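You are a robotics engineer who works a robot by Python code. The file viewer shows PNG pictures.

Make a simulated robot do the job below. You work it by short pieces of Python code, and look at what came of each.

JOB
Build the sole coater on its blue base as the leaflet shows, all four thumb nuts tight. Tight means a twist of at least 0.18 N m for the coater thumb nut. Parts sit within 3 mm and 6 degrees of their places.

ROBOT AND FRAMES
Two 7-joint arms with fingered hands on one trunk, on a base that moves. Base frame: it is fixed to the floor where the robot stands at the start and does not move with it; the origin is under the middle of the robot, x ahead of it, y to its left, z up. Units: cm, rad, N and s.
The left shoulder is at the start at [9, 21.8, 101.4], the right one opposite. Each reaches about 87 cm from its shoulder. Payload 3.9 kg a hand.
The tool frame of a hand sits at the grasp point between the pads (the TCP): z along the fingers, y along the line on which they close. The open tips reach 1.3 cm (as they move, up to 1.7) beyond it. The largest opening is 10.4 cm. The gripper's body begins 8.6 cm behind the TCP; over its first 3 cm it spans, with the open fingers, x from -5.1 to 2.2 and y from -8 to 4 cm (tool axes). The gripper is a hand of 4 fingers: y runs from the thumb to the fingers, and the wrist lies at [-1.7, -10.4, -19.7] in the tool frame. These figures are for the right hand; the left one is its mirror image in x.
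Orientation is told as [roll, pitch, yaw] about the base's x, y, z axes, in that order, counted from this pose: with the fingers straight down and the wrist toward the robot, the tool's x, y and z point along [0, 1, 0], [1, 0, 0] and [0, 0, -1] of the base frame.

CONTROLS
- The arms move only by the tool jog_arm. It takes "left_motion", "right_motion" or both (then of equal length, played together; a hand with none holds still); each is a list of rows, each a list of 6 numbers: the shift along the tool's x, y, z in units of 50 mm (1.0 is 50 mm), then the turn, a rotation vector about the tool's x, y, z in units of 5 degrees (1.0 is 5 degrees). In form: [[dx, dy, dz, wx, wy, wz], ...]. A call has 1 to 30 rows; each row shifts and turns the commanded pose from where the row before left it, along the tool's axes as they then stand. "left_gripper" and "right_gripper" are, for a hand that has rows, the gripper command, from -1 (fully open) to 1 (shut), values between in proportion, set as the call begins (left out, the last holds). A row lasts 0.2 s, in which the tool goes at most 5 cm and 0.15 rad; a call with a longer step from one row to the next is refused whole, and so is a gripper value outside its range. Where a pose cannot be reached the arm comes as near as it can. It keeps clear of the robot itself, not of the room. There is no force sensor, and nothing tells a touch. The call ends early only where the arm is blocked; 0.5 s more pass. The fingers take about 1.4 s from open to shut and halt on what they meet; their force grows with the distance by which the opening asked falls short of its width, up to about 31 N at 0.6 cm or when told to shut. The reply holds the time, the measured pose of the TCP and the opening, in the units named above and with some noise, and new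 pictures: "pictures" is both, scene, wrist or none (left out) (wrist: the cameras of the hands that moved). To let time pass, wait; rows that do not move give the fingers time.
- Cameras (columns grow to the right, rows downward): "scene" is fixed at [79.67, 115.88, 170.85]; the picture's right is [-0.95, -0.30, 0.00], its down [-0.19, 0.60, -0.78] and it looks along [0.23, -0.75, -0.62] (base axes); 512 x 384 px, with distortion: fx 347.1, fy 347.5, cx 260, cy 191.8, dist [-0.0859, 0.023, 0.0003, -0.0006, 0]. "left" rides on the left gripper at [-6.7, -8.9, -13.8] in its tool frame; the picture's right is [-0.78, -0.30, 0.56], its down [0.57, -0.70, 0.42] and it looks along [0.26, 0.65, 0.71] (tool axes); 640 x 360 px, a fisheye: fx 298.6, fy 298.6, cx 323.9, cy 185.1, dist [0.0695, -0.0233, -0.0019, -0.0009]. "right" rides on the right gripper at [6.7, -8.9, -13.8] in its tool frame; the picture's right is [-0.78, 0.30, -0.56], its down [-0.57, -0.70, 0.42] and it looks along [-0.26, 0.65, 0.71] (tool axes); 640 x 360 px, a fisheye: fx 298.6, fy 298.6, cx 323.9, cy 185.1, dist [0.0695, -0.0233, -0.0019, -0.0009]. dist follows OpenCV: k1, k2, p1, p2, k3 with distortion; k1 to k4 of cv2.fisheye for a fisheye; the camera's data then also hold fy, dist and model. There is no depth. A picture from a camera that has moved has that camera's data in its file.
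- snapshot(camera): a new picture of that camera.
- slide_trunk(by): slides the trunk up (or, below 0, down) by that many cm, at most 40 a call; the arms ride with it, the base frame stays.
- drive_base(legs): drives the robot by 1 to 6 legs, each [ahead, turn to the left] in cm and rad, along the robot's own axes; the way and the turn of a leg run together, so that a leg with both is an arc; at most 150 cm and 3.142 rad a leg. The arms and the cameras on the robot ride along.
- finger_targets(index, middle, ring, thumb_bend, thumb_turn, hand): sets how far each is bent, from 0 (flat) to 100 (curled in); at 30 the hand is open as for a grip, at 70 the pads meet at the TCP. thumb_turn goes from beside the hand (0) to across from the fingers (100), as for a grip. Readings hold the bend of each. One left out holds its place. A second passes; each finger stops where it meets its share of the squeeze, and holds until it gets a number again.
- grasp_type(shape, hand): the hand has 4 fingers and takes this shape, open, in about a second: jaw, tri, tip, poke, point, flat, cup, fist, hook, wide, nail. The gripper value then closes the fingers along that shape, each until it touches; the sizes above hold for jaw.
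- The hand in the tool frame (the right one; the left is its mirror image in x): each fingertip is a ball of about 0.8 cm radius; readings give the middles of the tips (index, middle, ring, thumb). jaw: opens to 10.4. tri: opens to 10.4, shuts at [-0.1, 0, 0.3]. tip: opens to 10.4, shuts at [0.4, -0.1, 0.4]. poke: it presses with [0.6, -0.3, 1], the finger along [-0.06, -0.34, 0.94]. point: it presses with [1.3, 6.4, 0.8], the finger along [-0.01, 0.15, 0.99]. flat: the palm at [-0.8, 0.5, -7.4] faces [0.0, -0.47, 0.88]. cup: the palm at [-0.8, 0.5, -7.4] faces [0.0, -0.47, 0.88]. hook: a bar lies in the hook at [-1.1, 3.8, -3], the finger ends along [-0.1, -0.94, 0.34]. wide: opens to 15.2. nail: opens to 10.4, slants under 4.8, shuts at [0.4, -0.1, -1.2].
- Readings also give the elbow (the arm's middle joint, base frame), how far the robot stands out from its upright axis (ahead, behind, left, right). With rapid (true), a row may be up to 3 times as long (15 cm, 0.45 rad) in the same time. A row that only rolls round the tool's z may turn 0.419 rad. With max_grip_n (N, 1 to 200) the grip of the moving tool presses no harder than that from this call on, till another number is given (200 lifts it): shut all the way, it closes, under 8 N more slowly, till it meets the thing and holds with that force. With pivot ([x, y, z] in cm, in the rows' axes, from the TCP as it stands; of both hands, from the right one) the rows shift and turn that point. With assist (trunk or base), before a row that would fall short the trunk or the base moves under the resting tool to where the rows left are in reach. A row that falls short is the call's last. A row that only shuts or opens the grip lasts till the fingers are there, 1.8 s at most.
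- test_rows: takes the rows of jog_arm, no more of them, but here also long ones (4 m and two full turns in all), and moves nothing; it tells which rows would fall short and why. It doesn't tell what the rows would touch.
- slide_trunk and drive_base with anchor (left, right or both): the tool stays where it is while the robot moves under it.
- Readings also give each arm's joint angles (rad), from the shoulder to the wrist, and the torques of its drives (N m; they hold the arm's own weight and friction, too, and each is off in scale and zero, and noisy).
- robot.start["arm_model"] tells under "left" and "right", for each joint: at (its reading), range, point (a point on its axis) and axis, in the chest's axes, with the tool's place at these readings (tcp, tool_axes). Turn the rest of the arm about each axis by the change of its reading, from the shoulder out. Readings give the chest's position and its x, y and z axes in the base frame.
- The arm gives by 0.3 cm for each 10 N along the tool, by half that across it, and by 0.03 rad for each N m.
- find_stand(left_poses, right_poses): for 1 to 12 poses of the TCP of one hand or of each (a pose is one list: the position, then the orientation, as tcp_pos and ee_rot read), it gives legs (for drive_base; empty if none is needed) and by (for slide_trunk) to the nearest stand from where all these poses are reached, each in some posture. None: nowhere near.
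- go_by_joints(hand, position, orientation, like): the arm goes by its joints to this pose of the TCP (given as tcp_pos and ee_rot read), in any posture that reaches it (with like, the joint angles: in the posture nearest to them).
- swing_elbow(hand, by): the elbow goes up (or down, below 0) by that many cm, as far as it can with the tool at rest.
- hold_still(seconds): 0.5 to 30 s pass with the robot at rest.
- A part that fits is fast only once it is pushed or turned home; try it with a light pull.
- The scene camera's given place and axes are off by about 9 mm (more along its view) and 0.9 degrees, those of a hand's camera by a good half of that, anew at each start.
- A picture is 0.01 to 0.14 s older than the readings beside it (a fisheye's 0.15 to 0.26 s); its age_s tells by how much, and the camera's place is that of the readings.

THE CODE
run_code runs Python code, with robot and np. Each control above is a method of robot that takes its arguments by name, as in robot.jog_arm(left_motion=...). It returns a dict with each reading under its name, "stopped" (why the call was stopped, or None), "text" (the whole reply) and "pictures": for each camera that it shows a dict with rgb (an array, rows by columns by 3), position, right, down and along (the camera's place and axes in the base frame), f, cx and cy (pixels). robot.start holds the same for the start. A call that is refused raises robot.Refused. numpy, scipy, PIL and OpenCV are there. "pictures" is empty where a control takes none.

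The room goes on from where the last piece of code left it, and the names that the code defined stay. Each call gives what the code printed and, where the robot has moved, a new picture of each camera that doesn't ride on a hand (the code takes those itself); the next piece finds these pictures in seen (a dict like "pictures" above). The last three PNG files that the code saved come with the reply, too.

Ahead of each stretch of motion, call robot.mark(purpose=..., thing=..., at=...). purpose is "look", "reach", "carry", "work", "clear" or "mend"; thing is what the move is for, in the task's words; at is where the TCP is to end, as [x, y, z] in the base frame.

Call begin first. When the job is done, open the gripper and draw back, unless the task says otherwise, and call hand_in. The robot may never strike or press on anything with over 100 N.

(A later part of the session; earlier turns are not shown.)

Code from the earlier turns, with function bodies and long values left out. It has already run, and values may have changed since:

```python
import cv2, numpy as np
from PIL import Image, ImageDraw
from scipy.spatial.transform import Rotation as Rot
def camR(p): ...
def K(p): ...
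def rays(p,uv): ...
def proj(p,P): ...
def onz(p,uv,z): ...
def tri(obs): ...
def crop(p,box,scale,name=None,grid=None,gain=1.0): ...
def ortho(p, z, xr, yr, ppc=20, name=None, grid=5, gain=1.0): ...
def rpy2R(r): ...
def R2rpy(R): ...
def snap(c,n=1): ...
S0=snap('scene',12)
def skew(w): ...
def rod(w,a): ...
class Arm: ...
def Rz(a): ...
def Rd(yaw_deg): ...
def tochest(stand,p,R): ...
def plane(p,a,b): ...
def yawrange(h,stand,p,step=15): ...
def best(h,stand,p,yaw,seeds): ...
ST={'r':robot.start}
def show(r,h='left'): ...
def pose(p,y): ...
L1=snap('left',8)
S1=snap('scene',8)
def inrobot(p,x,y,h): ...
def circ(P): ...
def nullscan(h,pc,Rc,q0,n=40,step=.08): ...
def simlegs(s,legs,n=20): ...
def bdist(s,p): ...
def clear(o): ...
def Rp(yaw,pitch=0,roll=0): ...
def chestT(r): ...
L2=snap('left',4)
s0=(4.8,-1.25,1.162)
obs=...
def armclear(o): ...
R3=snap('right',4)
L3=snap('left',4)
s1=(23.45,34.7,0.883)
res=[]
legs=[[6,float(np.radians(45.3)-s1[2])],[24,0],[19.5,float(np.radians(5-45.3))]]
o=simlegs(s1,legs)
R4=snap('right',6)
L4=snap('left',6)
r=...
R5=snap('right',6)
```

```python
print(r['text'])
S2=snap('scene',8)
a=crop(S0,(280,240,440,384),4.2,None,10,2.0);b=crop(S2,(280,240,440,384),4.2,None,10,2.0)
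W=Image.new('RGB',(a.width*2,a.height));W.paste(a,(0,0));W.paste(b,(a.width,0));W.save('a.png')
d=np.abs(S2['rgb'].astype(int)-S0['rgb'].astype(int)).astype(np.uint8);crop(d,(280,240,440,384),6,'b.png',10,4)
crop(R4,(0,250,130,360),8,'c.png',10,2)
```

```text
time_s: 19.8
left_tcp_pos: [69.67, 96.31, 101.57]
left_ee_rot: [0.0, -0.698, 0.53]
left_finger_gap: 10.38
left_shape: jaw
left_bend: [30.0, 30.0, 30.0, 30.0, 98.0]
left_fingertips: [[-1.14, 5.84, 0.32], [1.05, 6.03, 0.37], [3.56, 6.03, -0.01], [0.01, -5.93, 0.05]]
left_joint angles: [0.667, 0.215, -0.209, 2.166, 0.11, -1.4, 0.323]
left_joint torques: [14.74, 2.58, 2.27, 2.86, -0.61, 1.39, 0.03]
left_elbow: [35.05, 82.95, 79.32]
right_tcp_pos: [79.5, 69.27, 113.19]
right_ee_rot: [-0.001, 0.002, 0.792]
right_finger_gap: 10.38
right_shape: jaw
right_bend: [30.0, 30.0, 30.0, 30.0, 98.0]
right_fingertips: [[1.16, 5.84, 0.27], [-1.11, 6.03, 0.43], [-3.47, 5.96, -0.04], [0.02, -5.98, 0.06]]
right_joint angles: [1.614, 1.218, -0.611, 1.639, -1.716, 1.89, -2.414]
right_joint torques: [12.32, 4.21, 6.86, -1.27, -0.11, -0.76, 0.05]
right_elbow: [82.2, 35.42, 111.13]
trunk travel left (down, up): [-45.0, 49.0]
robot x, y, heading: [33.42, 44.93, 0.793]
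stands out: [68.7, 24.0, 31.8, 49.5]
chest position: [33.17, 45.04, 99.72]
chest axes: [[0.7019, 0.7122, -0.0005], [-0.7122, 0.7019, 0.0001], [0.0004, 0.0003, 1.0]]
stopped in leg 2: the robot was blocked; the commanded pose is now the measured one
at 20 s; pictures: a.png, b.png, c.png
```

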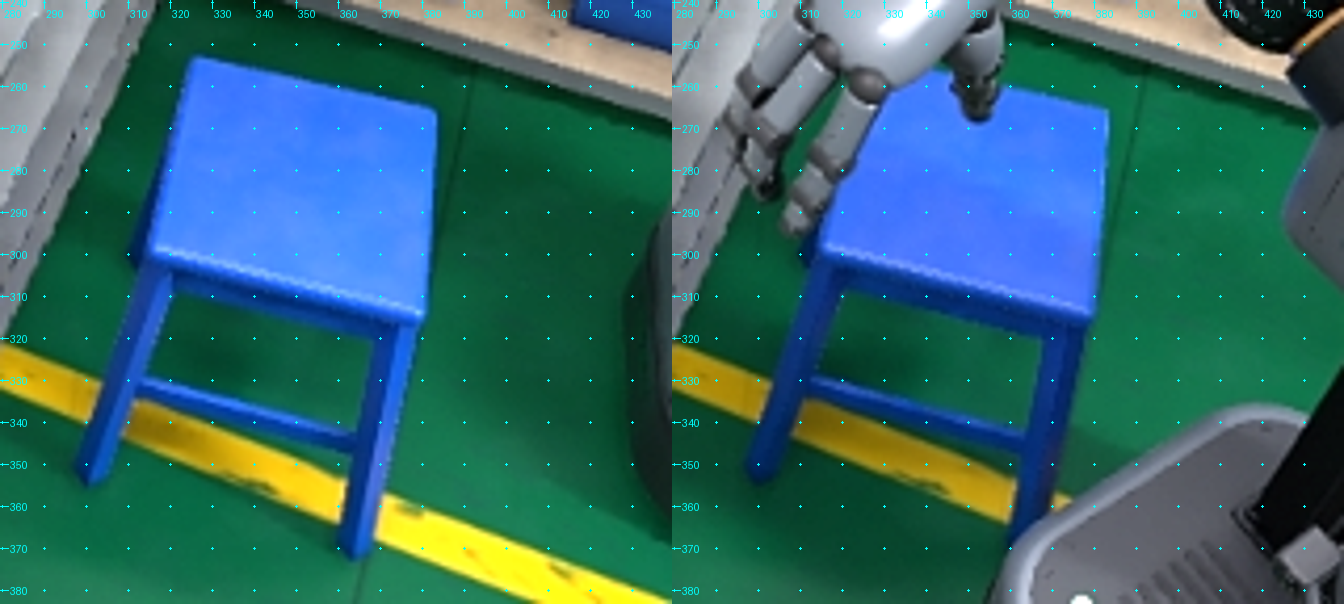

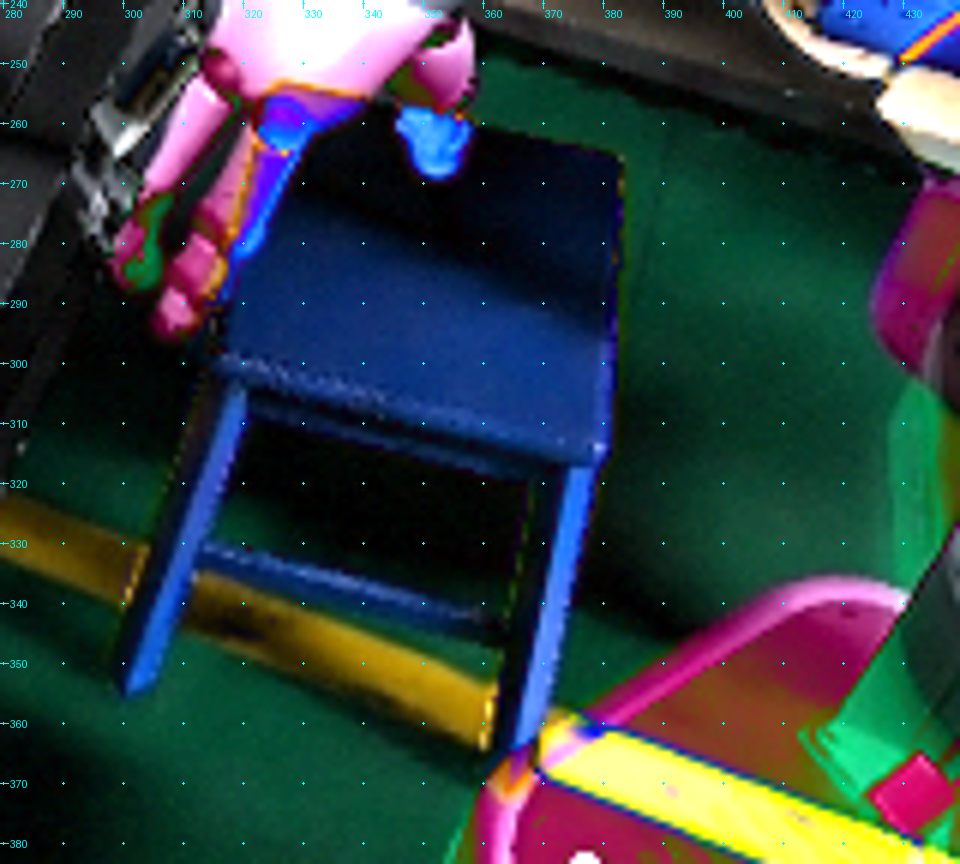

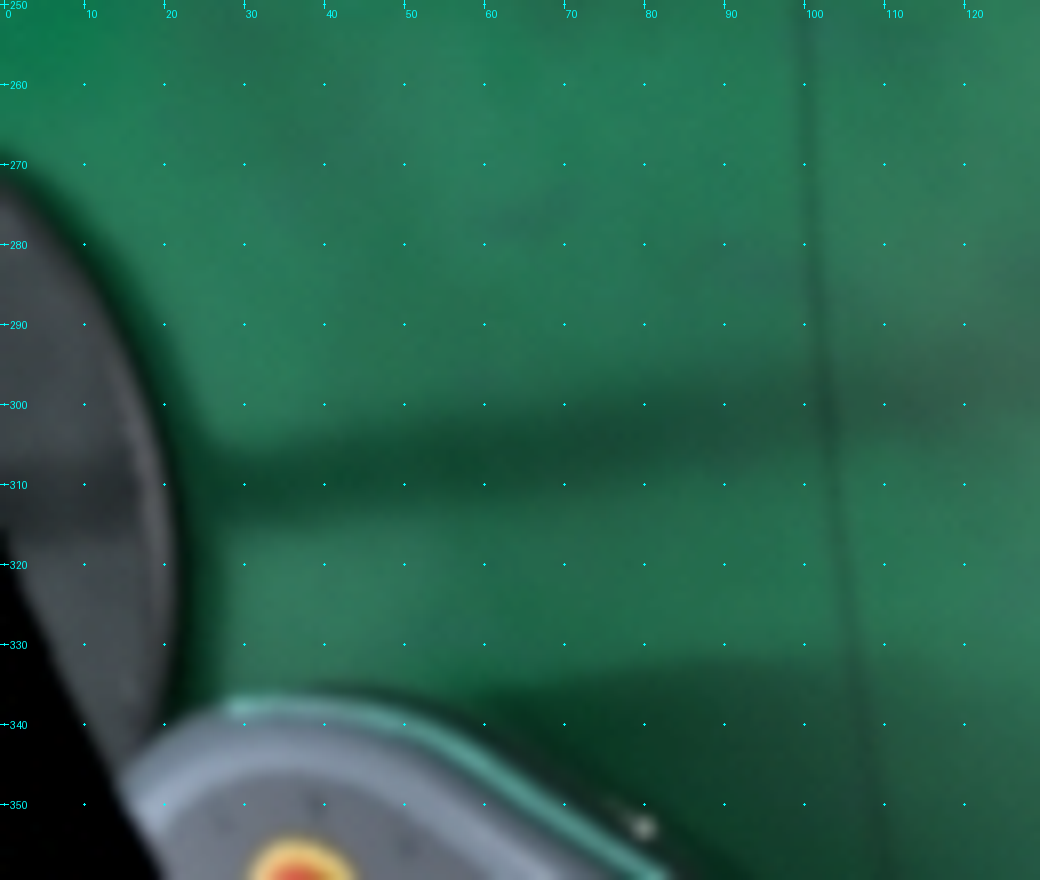

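```python
def edgepos(p,pts,ch=2):
    out=[]
    for (x,y,dx,dy) in pts:
        t=np.arange(-4,4.01,.25);v=[]
        for o in(-2,-1,0,1,2):
            xs=(x+t*dx+o*dy).astype(np.float32);ys=(y+t*dy+o*dx).astype(np.float32)
            v.append(cv2.remap(p['rgb'][...,ch].astype(np.float32),xs[None],ys[None],cv2.INTER_LINEAR)[0])
        v=np.mean(v,0);g=np.abs(np.diff(v));g=g**2;out.append((g*(t[1:]+t[:-1])/2).sum()/g.sum())
    return np.array(out)
E=[(383,272,1,0),(382,285,1,0),(372,263,0,1),(301,342,1,0),(300,355,0,1)]
print(edgepos(S0,E),edgepos(S1,E),edgepos(S2,E))
print(circ(onz(R4,[(0,271),(10,283),(17,297),(21,315),(20.5,330),(19,338)],1)),onz(R4,[(10,283),(21,315),(19,338)],1))
print(onz(R3,[(50,282),(45,312),(33,240),(12,229),(15,331)],1))
P3=onz(R3,[(50,282),(45,312),(33,240),(12,229),(15,331)],1);print(circ(P3),np.linalg.norm(P3[:,:2]-[6.5,83],axis=1))
P4=onz(R4,[(0,271),(10,283),(17,297),(21,315),(20.5,330),(19,338)],1);print(np.linalg.norm(P4[:,:2]-[6.5,83],axis=1))
s2=(33.25,45.0,0.7925)
leg=np.array([54.0,31.5])
def clear2(o):
    d=np.linalg.norm(o[:,:2]-leg,axis=1).min()-24; d2=np.linalg.norm(o[:,:2]-[85,31.5],axis=1).min()-24
    f=np.linalg.norm(o[:,:2]-[6.5,83],axis=1).min()-44
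    fr=min(bdist(s,(6.5,83))-20 for s in o)
    return np.round([d,d2,f,fr],2)
print(clear2(np.array([s2])))
for a0 in(8,12,15):
  for rad,ang in((25,20),(30,20),(35,25)):
    legs=[(0,np.radians(a0)),(rad*np.radians(ang),-np.radians(ang)),(10,0),(20,-np.radians(45.4+a0-ang-5))]
    o=simlegs(s2,legs);print(a0,rad,ang,clear2(o),round(np.linalg.norm(o[40,:2]-leg)-24,2),o[-1])
```

```text
[ 0.4   0.55  0.05  1.05 -0.42] [ 0.35  0.56  0.08 -0.68 -0.64] [ 0.37  0.46  0.04 -1.24 -1.77]
(array([ 6.41, 82.34]), np.float64(19.146719929591452)) [[22.73 92.21  1.  ]
 [25.49 80.17  1.  ]
 [22.57 72.07  1.  ]]
[[ 26.12  80.82   1.  ]
 [ 23.01  69.9    1.  ]
 [ 19.26  96.96   1.  ]
 [  9.58 101.38   1.  ]
 [  9.2   63.24   1.  ]]
(array([ 7.38, 82.08]), np.float64(19.198540819415292)) [19.74 21.08 18.91 18.63 19.95]
[18.62 18.67 18.92 19.2  19.3  19.43]
[ 0.76 29.48  2.47  3.93]
8 25 20 [ 0.2  12.47  1.65  2.35] 0.24 [66.6  62.98  0.09]
8 30 20 [ 0.49 12.9   1.55  2.35] 0.51 [67.86 64.18  0.09]
8 35 25 [ 0.59 12.11  1.46  1.81] 1.2 [72.52 65.39  0.09]
12 25 20 [ 0.76 14.44  1.25  1.49] 0.84 [65.47 64.61  0.09]
12 30 20 [ 0.76 14.98  1.1   1.49] 1.22 [66.64 65.88  0.09]
12 35 25 [ 0.76 14.47  0.97  1.49] 2.19 [71.19 67.41  0.09]
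15 25 20 [ 0.76 15.91  0.9   0.9 ] 1.28 [64.56 65.77  0.09]
15 30 20 [ 0.76 16.52  0.71  0.9 ] 1.74 [65.66 67.11  0.09]
15 35 25 [ 0.76 16.22  0.54  0.9 ] 2.92 [70.11 68.86  0.09]
at 20 s; pictures: none, as the robot has not moved
```

```python
print('machine top corner',tri([(L2,(275,82)),(L3,(93,137))]),'bottom',tri([(L2,(409,255)),(L1,(418,77)),(R3,(113,98))]))
obs=[o_ for o_ in obs if o_[0][0]!=53.5]+[((x,114+.122*(53.4-x),z),0) for z in(80,90,100,110) for x in(53.4,48,43,38)]
legs=[[0,float(np.radians(12))],[10.5,-float(np.radians(20))],[10,0],[16,-float(np.radians(27))]]
o=simlegs(s2,legs);print(clear2(o),armclear(o),o[-1])
if armclear(o)[0]>0:
    robot.mark(purpose='mend',thing='base, steering clear of the stool leg on the way to the bench',at=[121,86,102])
    r=robot.drive_base(legs=legs);show(r)
```

```text
machine top corner (array([ 52.49, 112.82, 125.18]), [0.15, 0.15]) bottom (array([ 53.36, 114.4 ,  63.61]), [0.35, 0.47, 0.38])
[ 0.76 16.37  1.1   1.49] (np.float64(3.3), 7, array([ 53.4, 114. , 110. ])) [62.76 65.19  0.18]
t 28.8 stopped None | base [62.91, 65.48, 0.19] chest [62.57, 65.57, 99.58]
left [121.93, 87.09, 101.73] [  0.   -40.05  -4.13] gap 10.38 jaw q [0.668, 0.215, -0.209, 2.164, 0.108, -1.4, 0.323]
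at 29 s; pictures: scene
```

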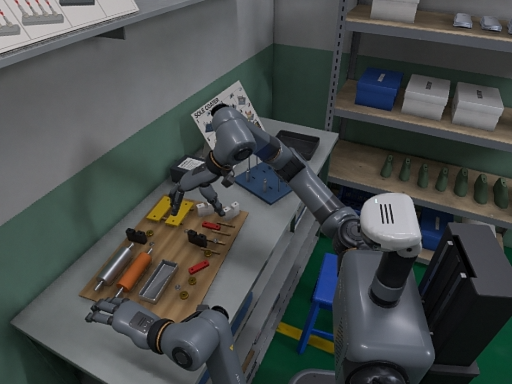

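```python
L6=snap('left',6);R6=snap('right',6)
robot.mark(purpose='reach',thing='sole coater parts (trunk up to working height)',at=[122,87,130])
r=robot.slide_trunk(by=29);show(r)
L7=snap('left',6);R7=snap('right',6)
crop(L6,(0,0,640,360),2,'a.png',None,1.3);crop(R6,(0,0,640,360),2,'b.png',None,1.3);crop(L7,(0,0,640,360),2,'c.png',None,1.3)
```

```text
t 32.9 stopped None | base [62.91, 65.48, 0.19] chest [62.81, 65.64, 128.74]
left [122.01, 87.04, 130.55] [  0.   -40.05  -4.13] gap 10.38 jaw q [0.667, 0.213, -0.211, 2.164, 0.106, -1.398, 0.323]
at 33 s; pictures: scene, a.png, b.png, c.png
```

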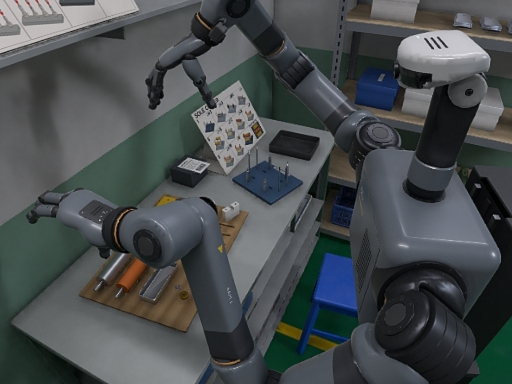

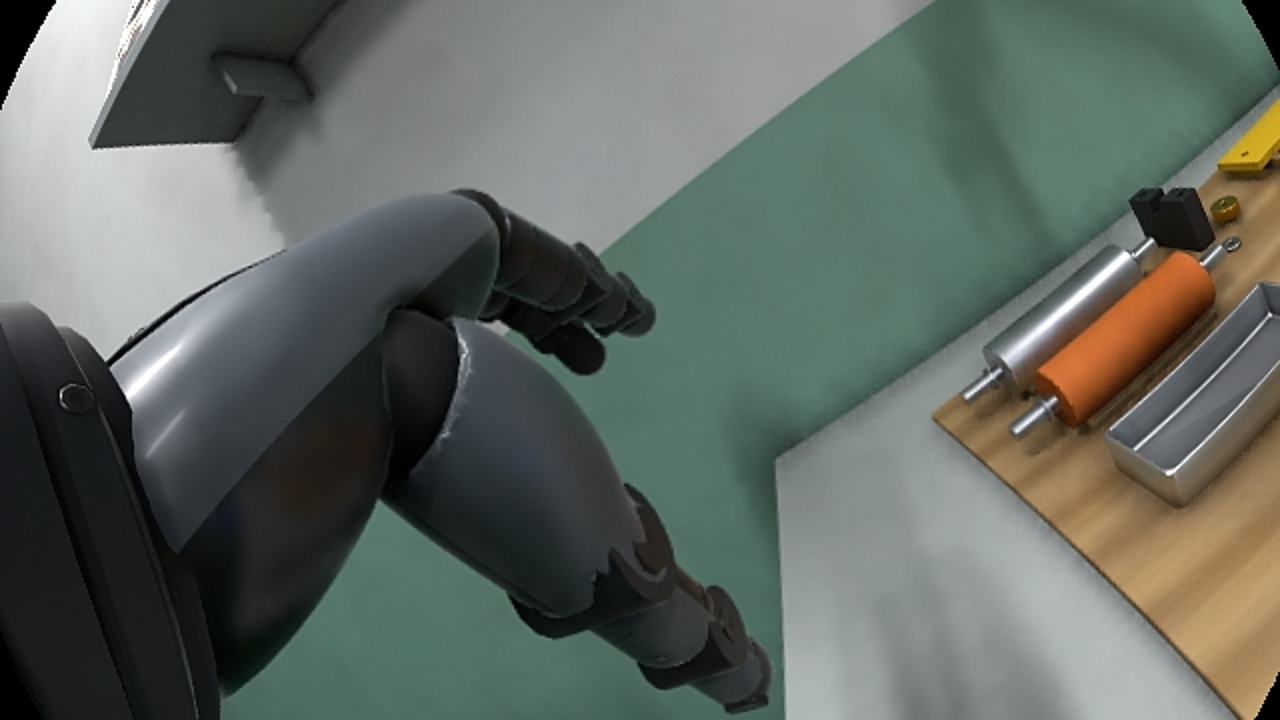

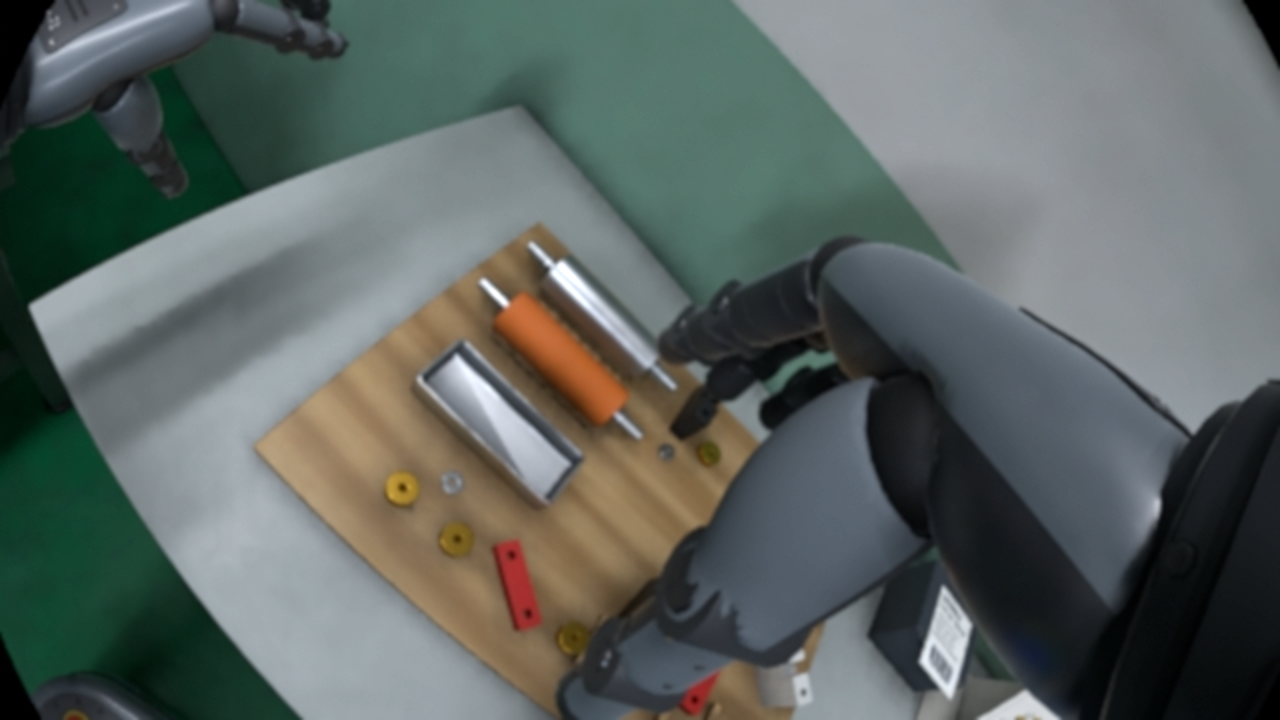

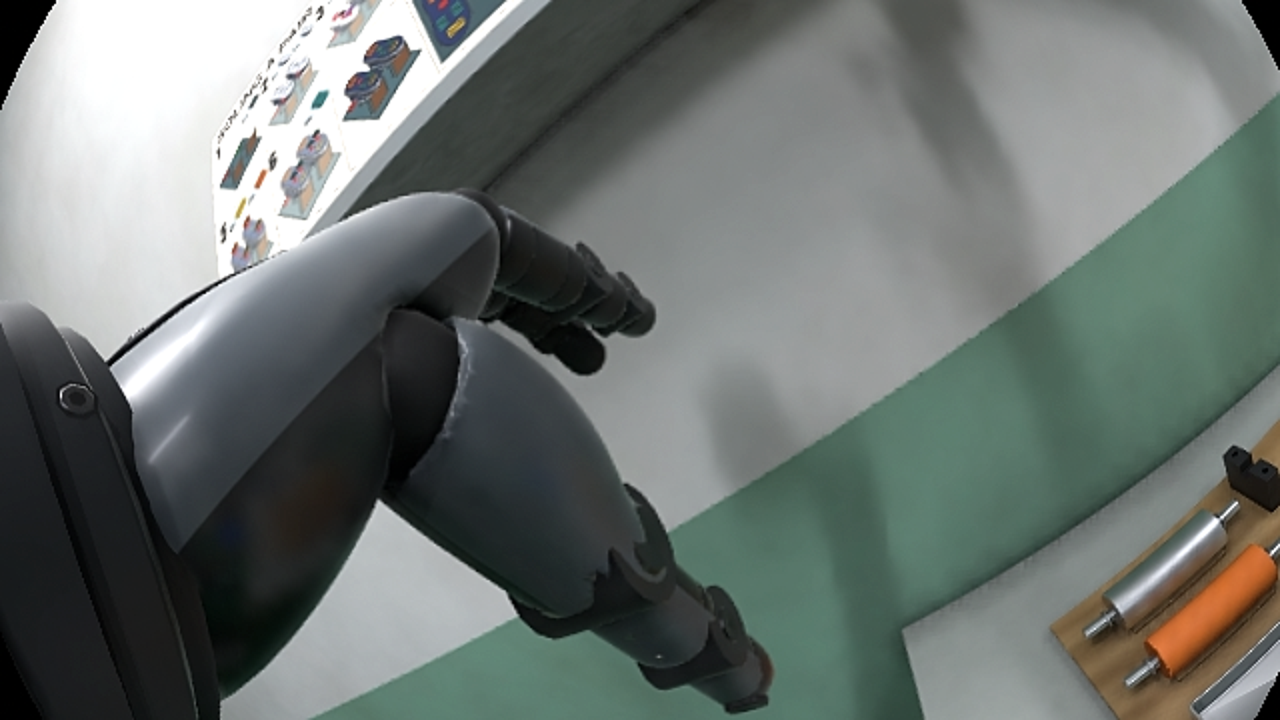

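```python
X,e=tri([(R6,(15,152)),(L3,(497,144)),(R4,(302,139)),(L4,(507,175))]);print('bench corner',X,e)
print('edge',onz(R6,[(50,228),(100,297),(148,358)],X[2]))
s3=(62.8,65.6,0.19)
legs=[[11.6,float(np.radians(-75)-s3[2])]]
o=simlegs(s3,legs);print(clear(o),clear2(o),o[-1])
robot.mark(purpose='reach',thing='sole coater base and leaflet (last arc to the stand)',at=[97,3,130])
r=robot.drive_base(legs=legs);show(r)
L8=snap('left',6);R8=snap('right',6)
crop(L8,(0,0,640,360),2,'a.png',None,1.3);crop(R8,(0,0,640,360),2,'b.png',None,1.3)
```

```text
bench corner [107.59  95.85  82.6 ] [0.2, 0.25, 0.4, 0.35]
edge [[105.66  82.13  82.6 ]
 [104.62  70.37  82.6 ]
 [102.91  60.4   82.6 ]]
(np.float64(11.2), np.float64(4.1), np.float64(3.7)) [ 9.57  7.44 14.93 11.24] [71.74 60.   -1.31]
t 41.3 stopped None | base [71.38, 60.12, -1.32] chest [71.53, 59.78, 128.76]
left [96.66, 2.1, 130.72] [ -0.06 -39.88 -90.81] gap 10.38 jaw q [0.667, 0.213, -0.209, 2.164, 0.108, -1.4, 0.323]
at 41 s; pictures: scene, a.png, b.png
```

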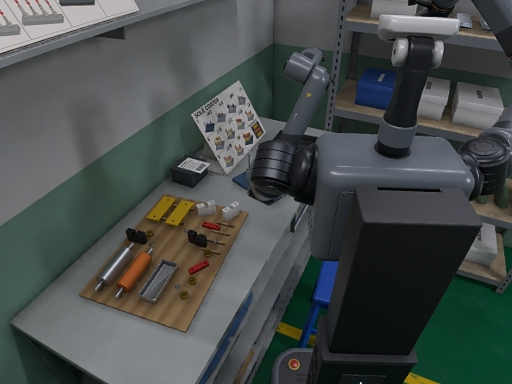

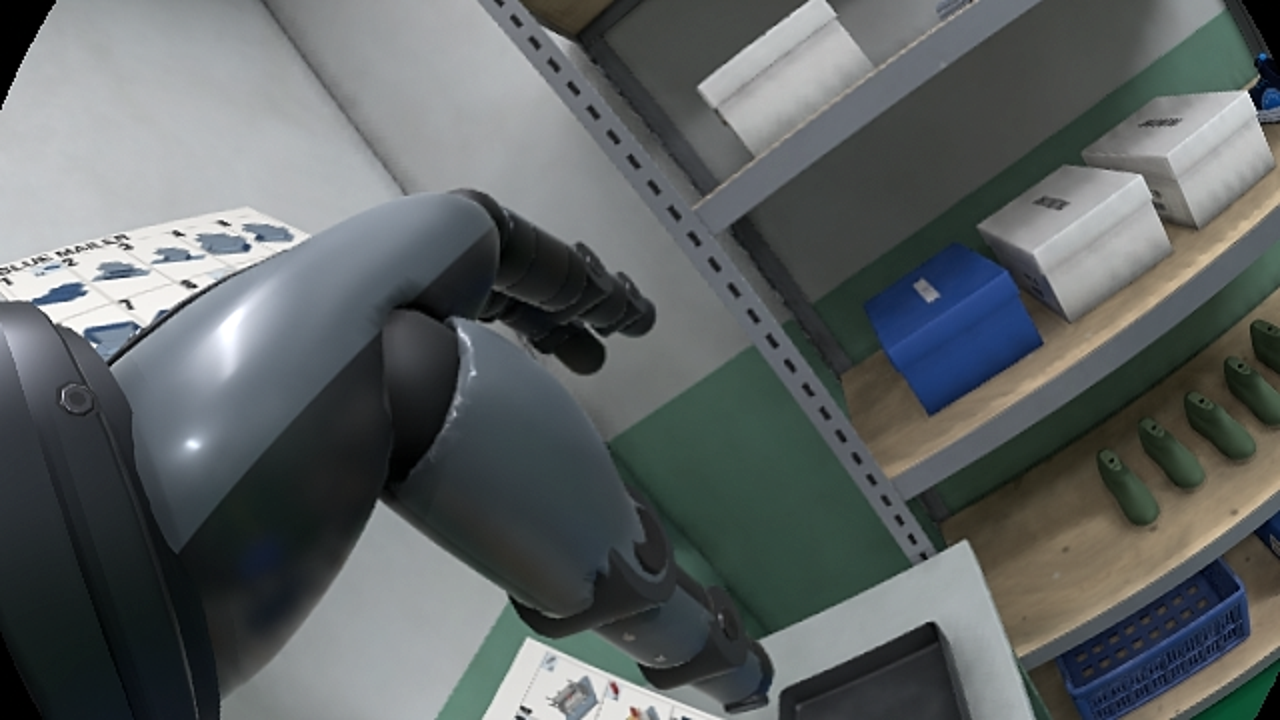

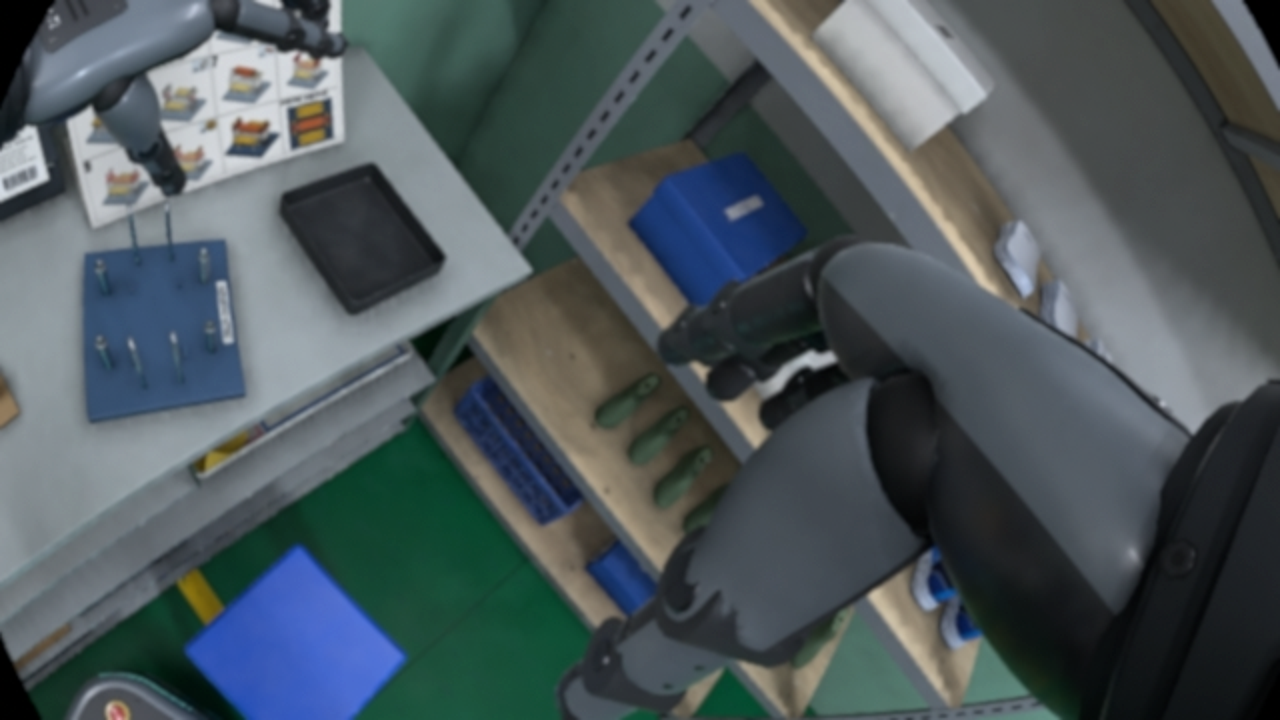

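```python
mot=r'''
from scipy.spatial.transform import Slerp
def Rp(yaw,pitch=0,roll=0): return rpy2R(np.radians([roll,pitch,yaw]))
CAM0={}
def camtool(h):
    return CAM0[h]
def meas(h='left',n=6):
    rs=[robot.snapshot(camera=h) for i in range(n)]
    return rs
def snap(c,n=1):
    rs=[robot.snapshot(camera=c) for i in range(n)]
    ps=[x['pictures'][c] for x in rs]
    p=dict(ps[-1])
    p['rgb']=np.mean([q['rgb'].astype(float) for q in ps],0).round().astype(np.uint8)
    for k in('position','right','down','along'): p[k]=np.mean([q[k] for q in ps],0)
    p['cam']=c; p['keys']=list(rs[-1].keys())
    return p
def posefrom(r,h='left'): return np.array(r[h+'_tcp_pos'],float),rpy2R(r[h+'_ee_rot'])
def path(p0,R0_,wps,v=4.0,w=0.13,ease=True,rnd=2.5):
    # wps: list of (p,R); returns list of poses, one per row
    P=[np.array(p0,float)]+[np.array(a,float) for a,b in wps];Rs=Rot.from_matrix([R0_]+[b for a,b in wps])
    L=[max(np.linalg.norm(P[i+1]-P[i])/v,(Rs[i].inv()*Rs[i+1]).magnitude()/w,1e-4) for i in range(len(P)-1)]
    T=np.r_[0,np.cumsum(L)];tot=T[-1]
    n=int(np.ceil(tot+(1.0 if ease and tot>1.5 else 0)))
    n=max(n,1)
    wts=np.ones(n)
    if ease and n>=3: wts[0]=wts[-1]=0.5
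    s=np.cumsum(wts)/wts.sum()*tot
    s[-1]=tot
    sl=Slerp(T,Rs);P=np.array(P)
    return [(np.array([np.interp(x,T,P[:,k]) for k in range(3)]),sl(min(x,tot)).as_matrix()) for x in s]
def torows(p0,R0_,poses):
    rows=[];p,R=p0,R0_
    for q,S in poses:
        rows.append([float(x) for x in np.r_[R.T@(q-p)/5,np.degrees(Rot.from_matrix(R.T@S).as_rotvec())/5]]);p,R=q,S
    return rows
'''
open('mot.py','w').write(mot);exec(mot)
x=robot.snapshot(camera='left');print(x.keys());print(x['text'])
# nominal camera mount from pictures & readings
r=ST['r']
for h,pic in(('left',L8),('right',R8)):
    p,R=posefrom(r,h);print(h,R.T@(pic['position']-p),(R.T@camR(pic)).T)
```

```text
dict_keys(['stopped', 'text', 'taken', 'pictures'])
taken
left [ -6.96  -9.   -13.42] [[-0.77 -0.3   0.56]
 [ 0.57 -0.7   0.42]
 [ 0.26  0.65  0.71]]
right [  6.75  -8.93 -14.05] [[-0.78  0.3  -0.56]
 [-0.57 -0.7   0.42]
 [-0.26  0.65  0.71]]
at 41 s; pictures: none, as the robot has not moved
```

```python
ps=[robot.snapshot(camera='left')['pictures']['left'] for i in range(12)]
np.set_printoptions(precision=3,suppress=True,linewidth=170)
print(np.array([np.r_[p['position'],p['along'],p['age_s']] for p in ps]))
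p0,Rr=posefrom(ST['r'])
tgt=(np.array([128.5,-6,107.]),Rp(-20,-27))
mid=(np.array([112,2,120.]),Rp(-52,-33))
rows=torows(p0,Rr,path(p0,Rr,[mid,tgt]));print(len(rows))
x=robot.test_rows(left_motion=rows);print(x)
```

```text
[[ 89.93   17.71  135.25    0.249  -0.96   -0.131   0.238]
 [ 89.93   17.71  135.25    0.249  -0.96   -0.131   0.238]
 [ 89.93   17.71  135.25    0.249  -0.96   -0.131   0.238]
 [ 89.93   17.71  135.25    0.249  -0.96   -0.131   0.238]
 [ 89.93   17.71  135.25    0.249  -0.96   -0.131   0.238]
 [ 89.93   17.71  135.25    0.249  -0.96   -0.131   0.238]
 [ 89.93   17.71  135.25    0.249  -0.96   -0.131   0.238]
 [ 89.93   17.71  135.25    0.249  -0.96   -0.131   0.238]
 [ 89.93   17.71  135.25    0.249  -0.96   -0.131   0.238]
 [ 89.93   17.71  135.25    0.249  -0.96   -0.131   0.238]
 [ 89.93   17.71  135.25    0.249  -0.96   -0.131   0.238]
 [ 89.93   17.71  135.25    0.249  -0.96   -0.131   0.238]]
12
{'stopped': None, 'text': 'every row is in reach\nleft fingertips at the last pose, as now bent (base frame): [[133.1, -9.0, 109.4], [134.1, -6.9, 109.3], [134.7, -4.5, 109.7], [123.5, -4.2, 104.2]]', 'every row is in reach': '', 'left fingertips at the last pose, as now bent (base frame)': [[133.1, -9.0, 109.4], [134.1, -6.9, 109.3], [134.7, -4.5, 109.7], [123.5, -4.2, 104.2]], 'pictures': {}}
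at 41 s; pictures: scene
```

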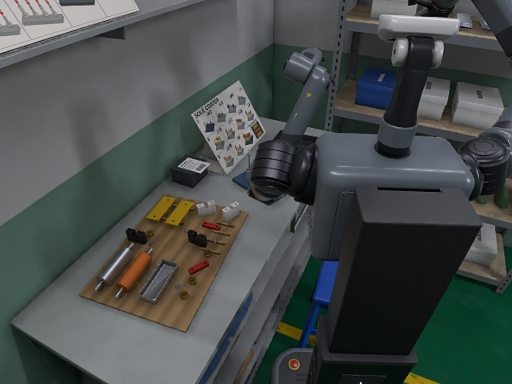

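```python
CMD={'left':None}
LOG=[]
def go(wps,grip=None,h='left',v=4.0,w=0.13,ease=True,test=True,force=None,quiet=False,extra=0,**kw):
    p0,Rr=CMD[h]
    poses=path(p0,Rr,wps,v,w,ease)
    poses+= [poses[-1]]*extra
    rows=torows(p0,Rr,poses)
    if test:
        x=robot.test_rows(**{h+'_motion':rows[:30]})
        if 'every row is in reach' not in x['text']:
            print('NOT RUN:',x['text']);return None
    r=None
    for i in range(0,len(rows),30):
        a={h+'_motion':rows[i:i+30]};a.update(kw)
        if grip is not None and i==0: a[h+'_gripper']=float(grip)
        if force is not None and i==0: a['max_grip_n']=force
        r=robot.jog_arm(**a);ST['r']=r
        if r['stopped']:
            print('STOPPED',r['stopped']);CMD[h]=posefrom(r,h);break
        CMD[h]=poses[min(i+30,len(poses))-1]
    pm,Rm=posefrom(r,h);LOG.append((CMD[h],r))
    if not quiet: print('t',r['time_s'],'rows',len(rows),'tcp',r[h+'_tcp_pos'],np.degrees(r[h+'_ee_rot']).round(1),'err',(pm-CMD[h][0]).round(2),'gap',r[h+'_finger_gap'],'q',r[h+'_joint angles'],'elbow',r[h+'_elbow'])
    return r
CMD['left']=(p0,Rr)
robot.mark(purpose='look',thing='leaflet',at=[128.5,-6,107])
r=go([mid,tgt])
L9=snap('left',10)
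crop(L9,(0,0,640,360),2,'a.png',None,1.2)
print(L9['position'],CMD['left'][1].T@(L9['position']-CMD['left'][0]))
```

```text
t 44.2 rows 12 tcp [128.25, -5.9, 107.05] [ -0.1 -27.2 -19.9] err [-0.25  0.1   0.05] gap 10.38 q [0.857, 0.274, -0.138, 0.88, -0.656, -1.244, 1.264] elbow [104.41, 34.95, 113.01]
[112.59  -7.37 114.93] [ -6.729  -9.303 -13.64 ]
at 44 s; pictures: scene, a.png
```

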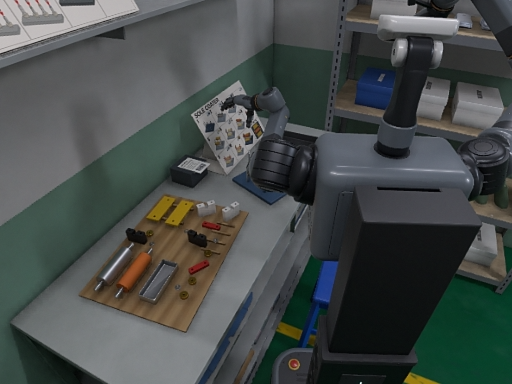

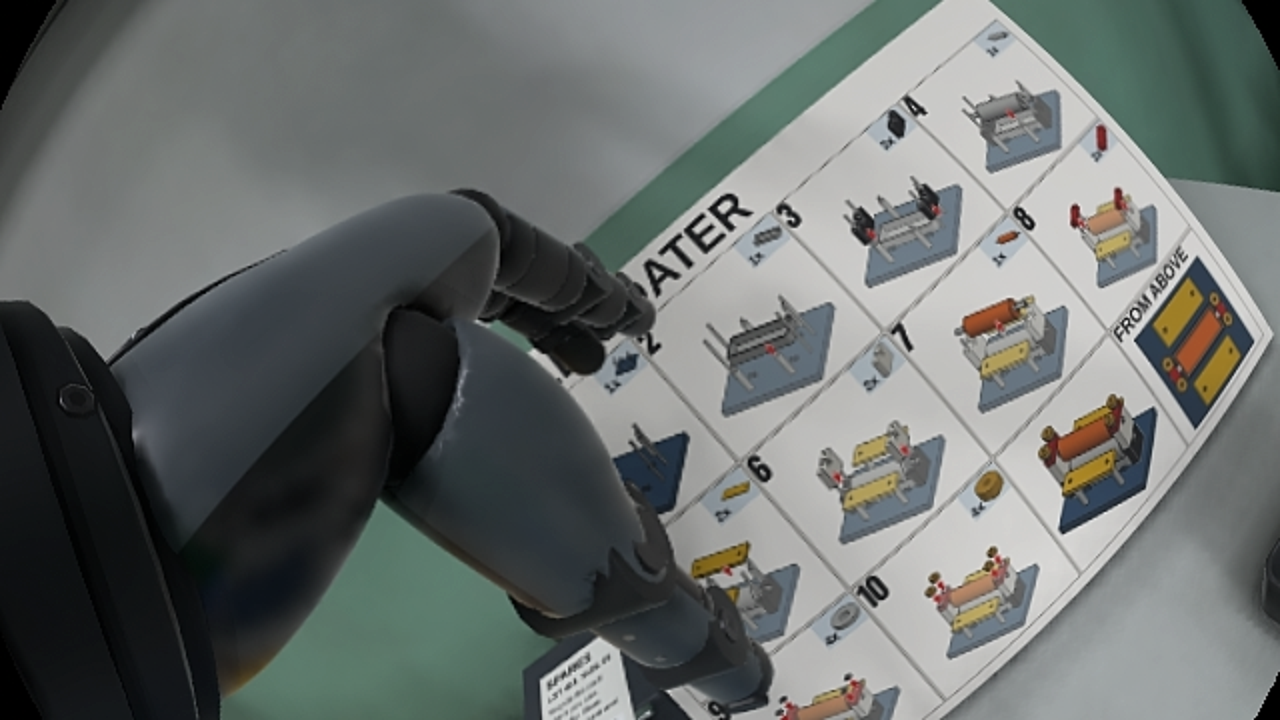

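```python
TR=np.array([139.79,-39.44,108.92]);BR=np.array([124.94,-37.37,83.35]);BL=np.array([130.48,3.12,83.61])
def planeview(p,O,U,V,ur,vr,ppc,name,gain=1.2):
    us=np.arange(ur[0],ur[1],1/ppc);vs=np.arange(vr[0],vr[1],1/ppc);A,B=np.meshgrid(us,vs)
    uv=proj(p,O+A[...,None]*U+B[...,None]*V).astype(np.float32)
    o=cv2.remap(p['rgb'],uv[...,0],uv[...,1],cv2.INTER_LANCZOS4);im=Image.fromarray(np.clip(o*gain,0,255).astype(np.uint8));im.save(name);return im
U=(BR-BL)/np.linalg.norm(BR-BL);V=(BR-TR);V=V-U*(V@U);H_=np.linalg.norm(V);V/=H_
O=BL-V*H_
planeview(L9,O,U,V,(-1,43),(-1,31),32,'a.png')
planeview(L9,O,U,V,(9,32),(2,22),60,'b.png')
planeview(L9,O,U,V,(19,43),(11,31),60,'c.png')
```

```text
at 44 s; pictures: a.png, b.png, c.png
```

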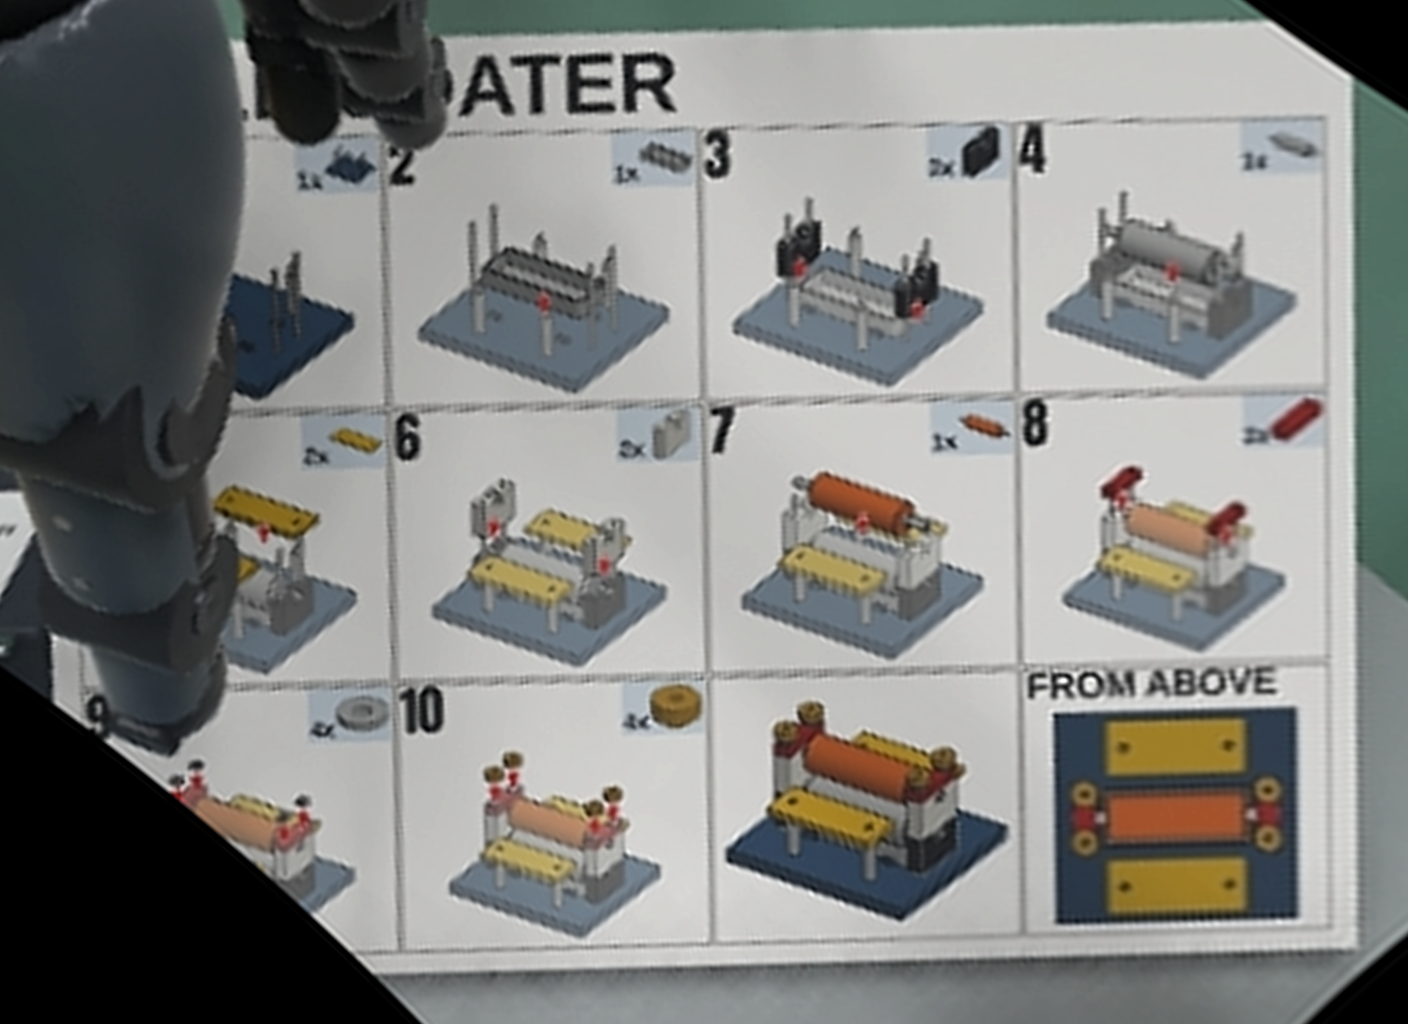

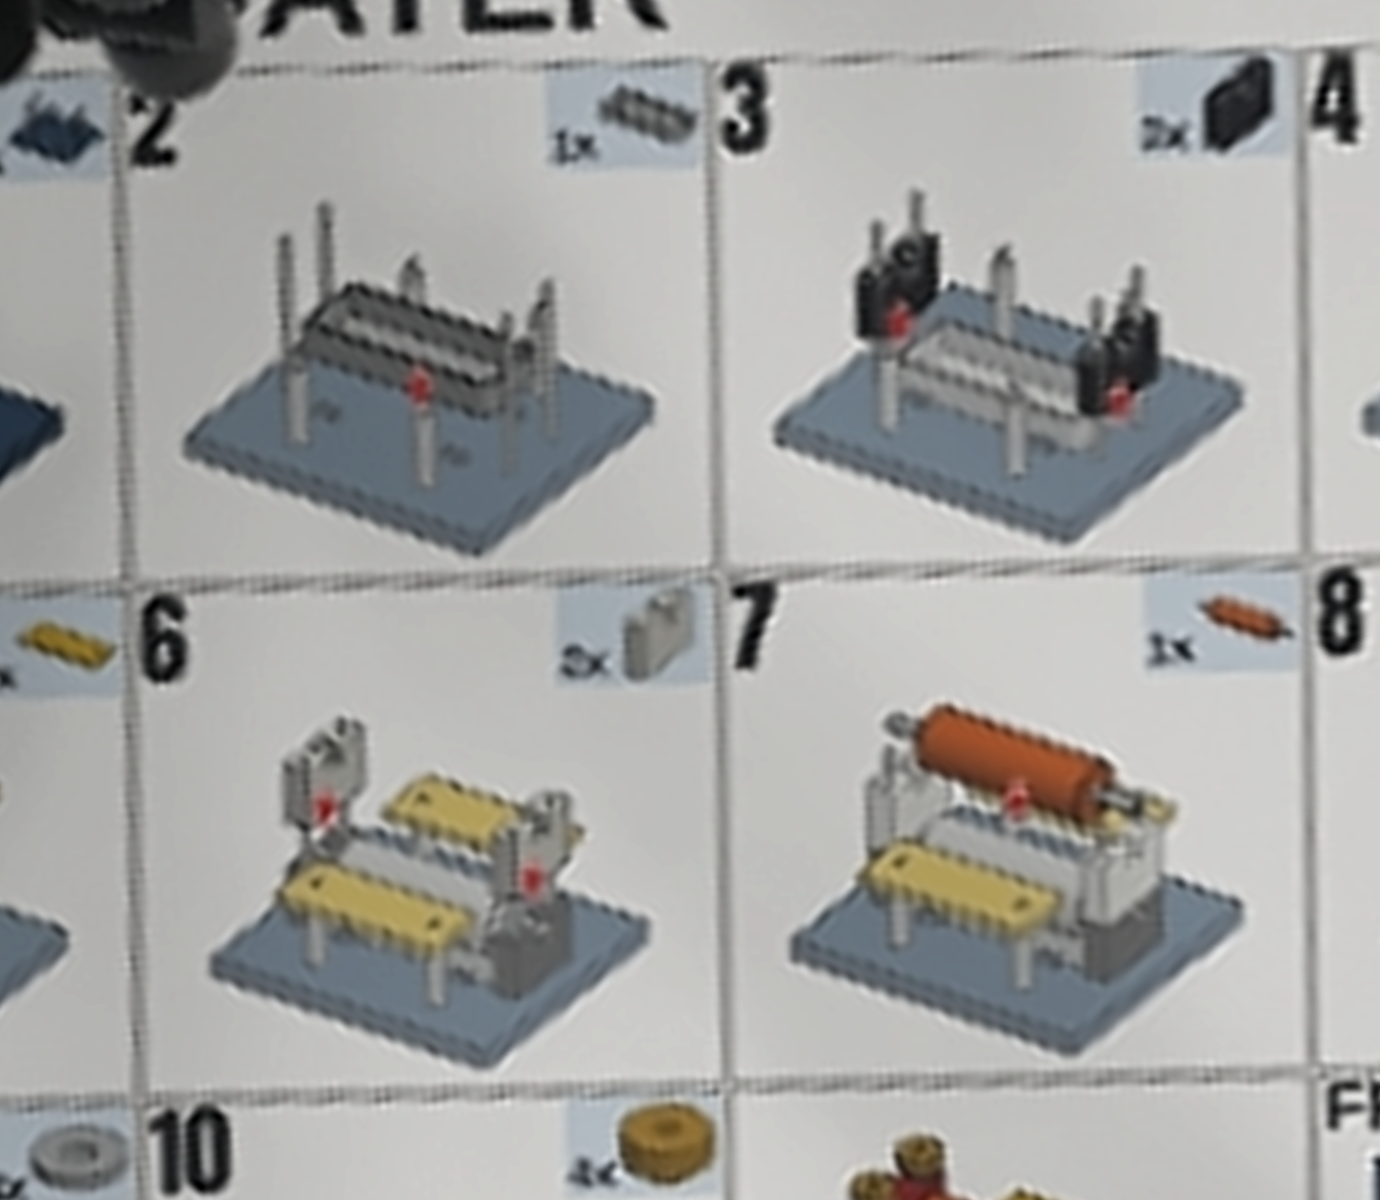

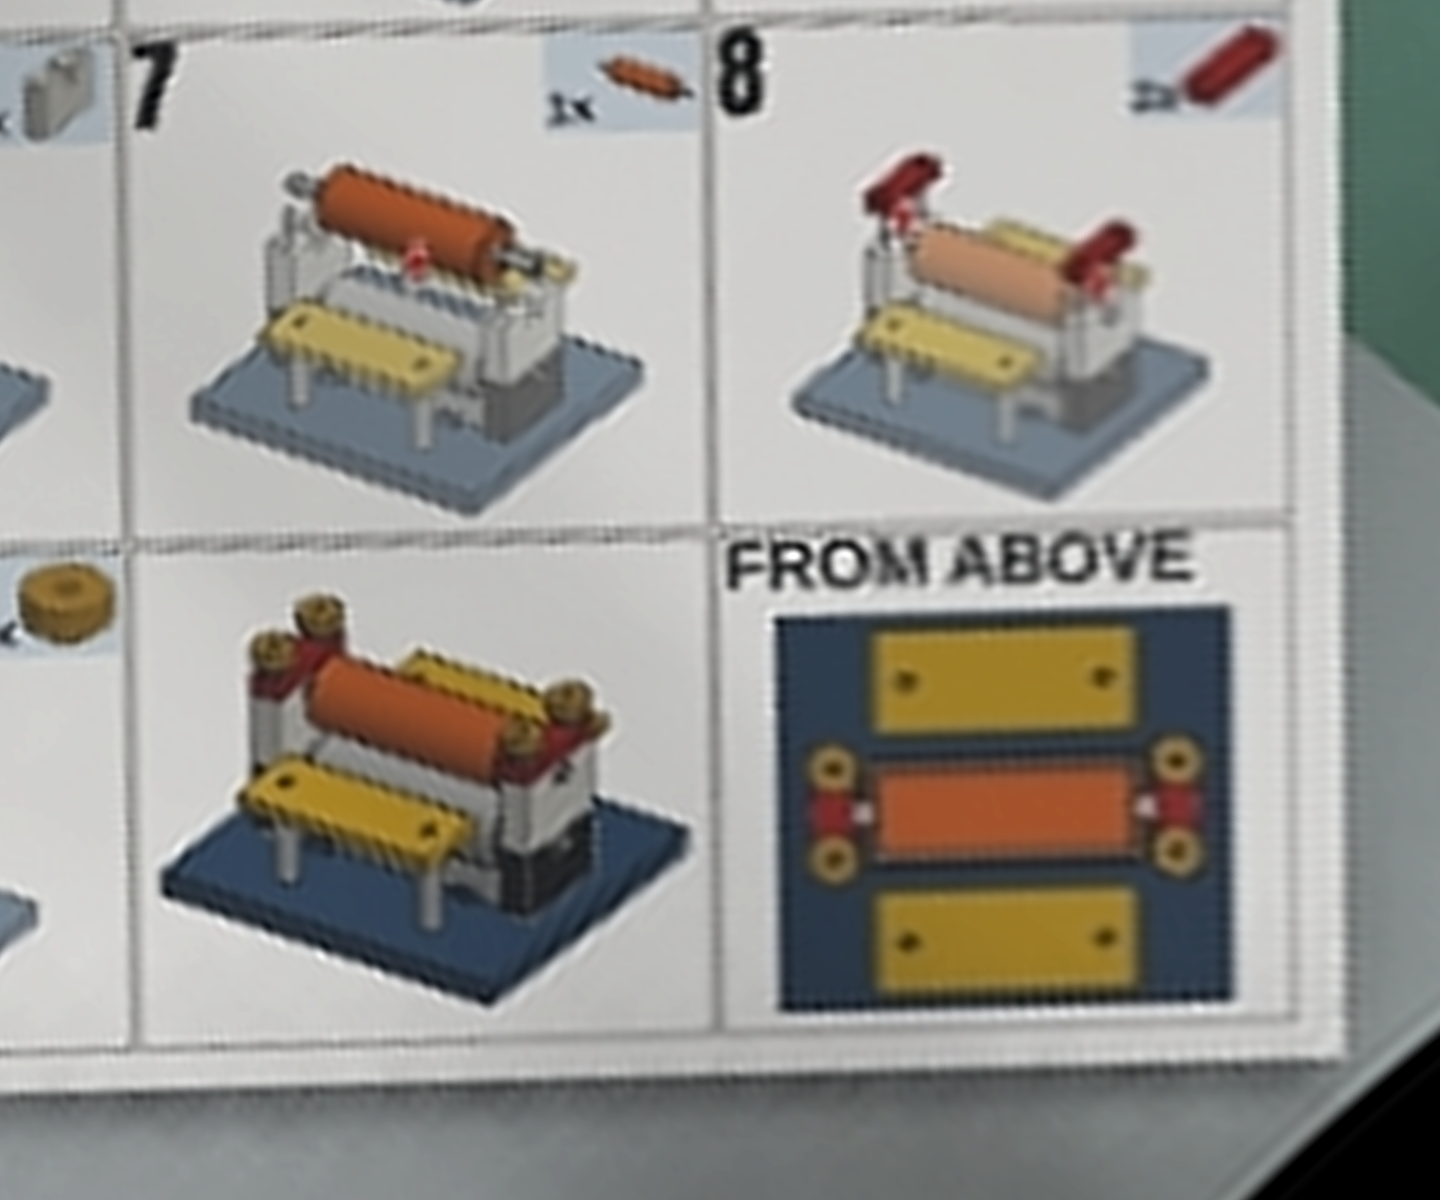

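```python
print(L6['position'],L7['position'],R6['position'],R7['position'])
print(L6['along'],L7['along'],R6['along'],R7['along'])
VIEWS={}
def view(name,n=8,h='left',save='a.png',gain=1.2):
    p=snap(h,n);p['cmd']=CMD[h] if h in CMD else None;p['read']=ST['r'];VIEWS[name]=p
    if save: crop(p,(0,0,640,360),2,save,None,gain)
    return p
L9['cmd']=CMD['left'];L9['read']=ST['r'];VIEWS['L9']=L9
robot.mark(purpose='reach',thing='tray (passing over the blue base)',at=[119,8,105])
r=go([(np.array([119,8,105.]),Rp(-15,-8))])
V1=view('V1')
print(CMD['left'][1].T@(V1['position']-CMD['left'][0]))
```

```text
[105.66  81.66 106.37] [105.6   81.55 135.27] [104.59  64.23 127.2 ] [104.51  64.16 155.98]
[ 0.972  0.195 -0.131] [ 0.972  0.195 -0.13 ] [ 0.686 -0.139 -0.715] [ 0.686 -0.139 -0.714]
t 45.8 rows 6 tcp [118.99, 7.89, 105.02] [ -0.3  -8.4 -15. ] err [-0.01 -0.11  0.02] gap 10.38 q [0.506, 0.206, -0.12, 1.613, -0.48, -1.775, 1.086] elbow [103.43, 42.55, 105.79]
[ -6.919  -9.247 -13.418]
at 46 s; pictures: scene, a.png
```

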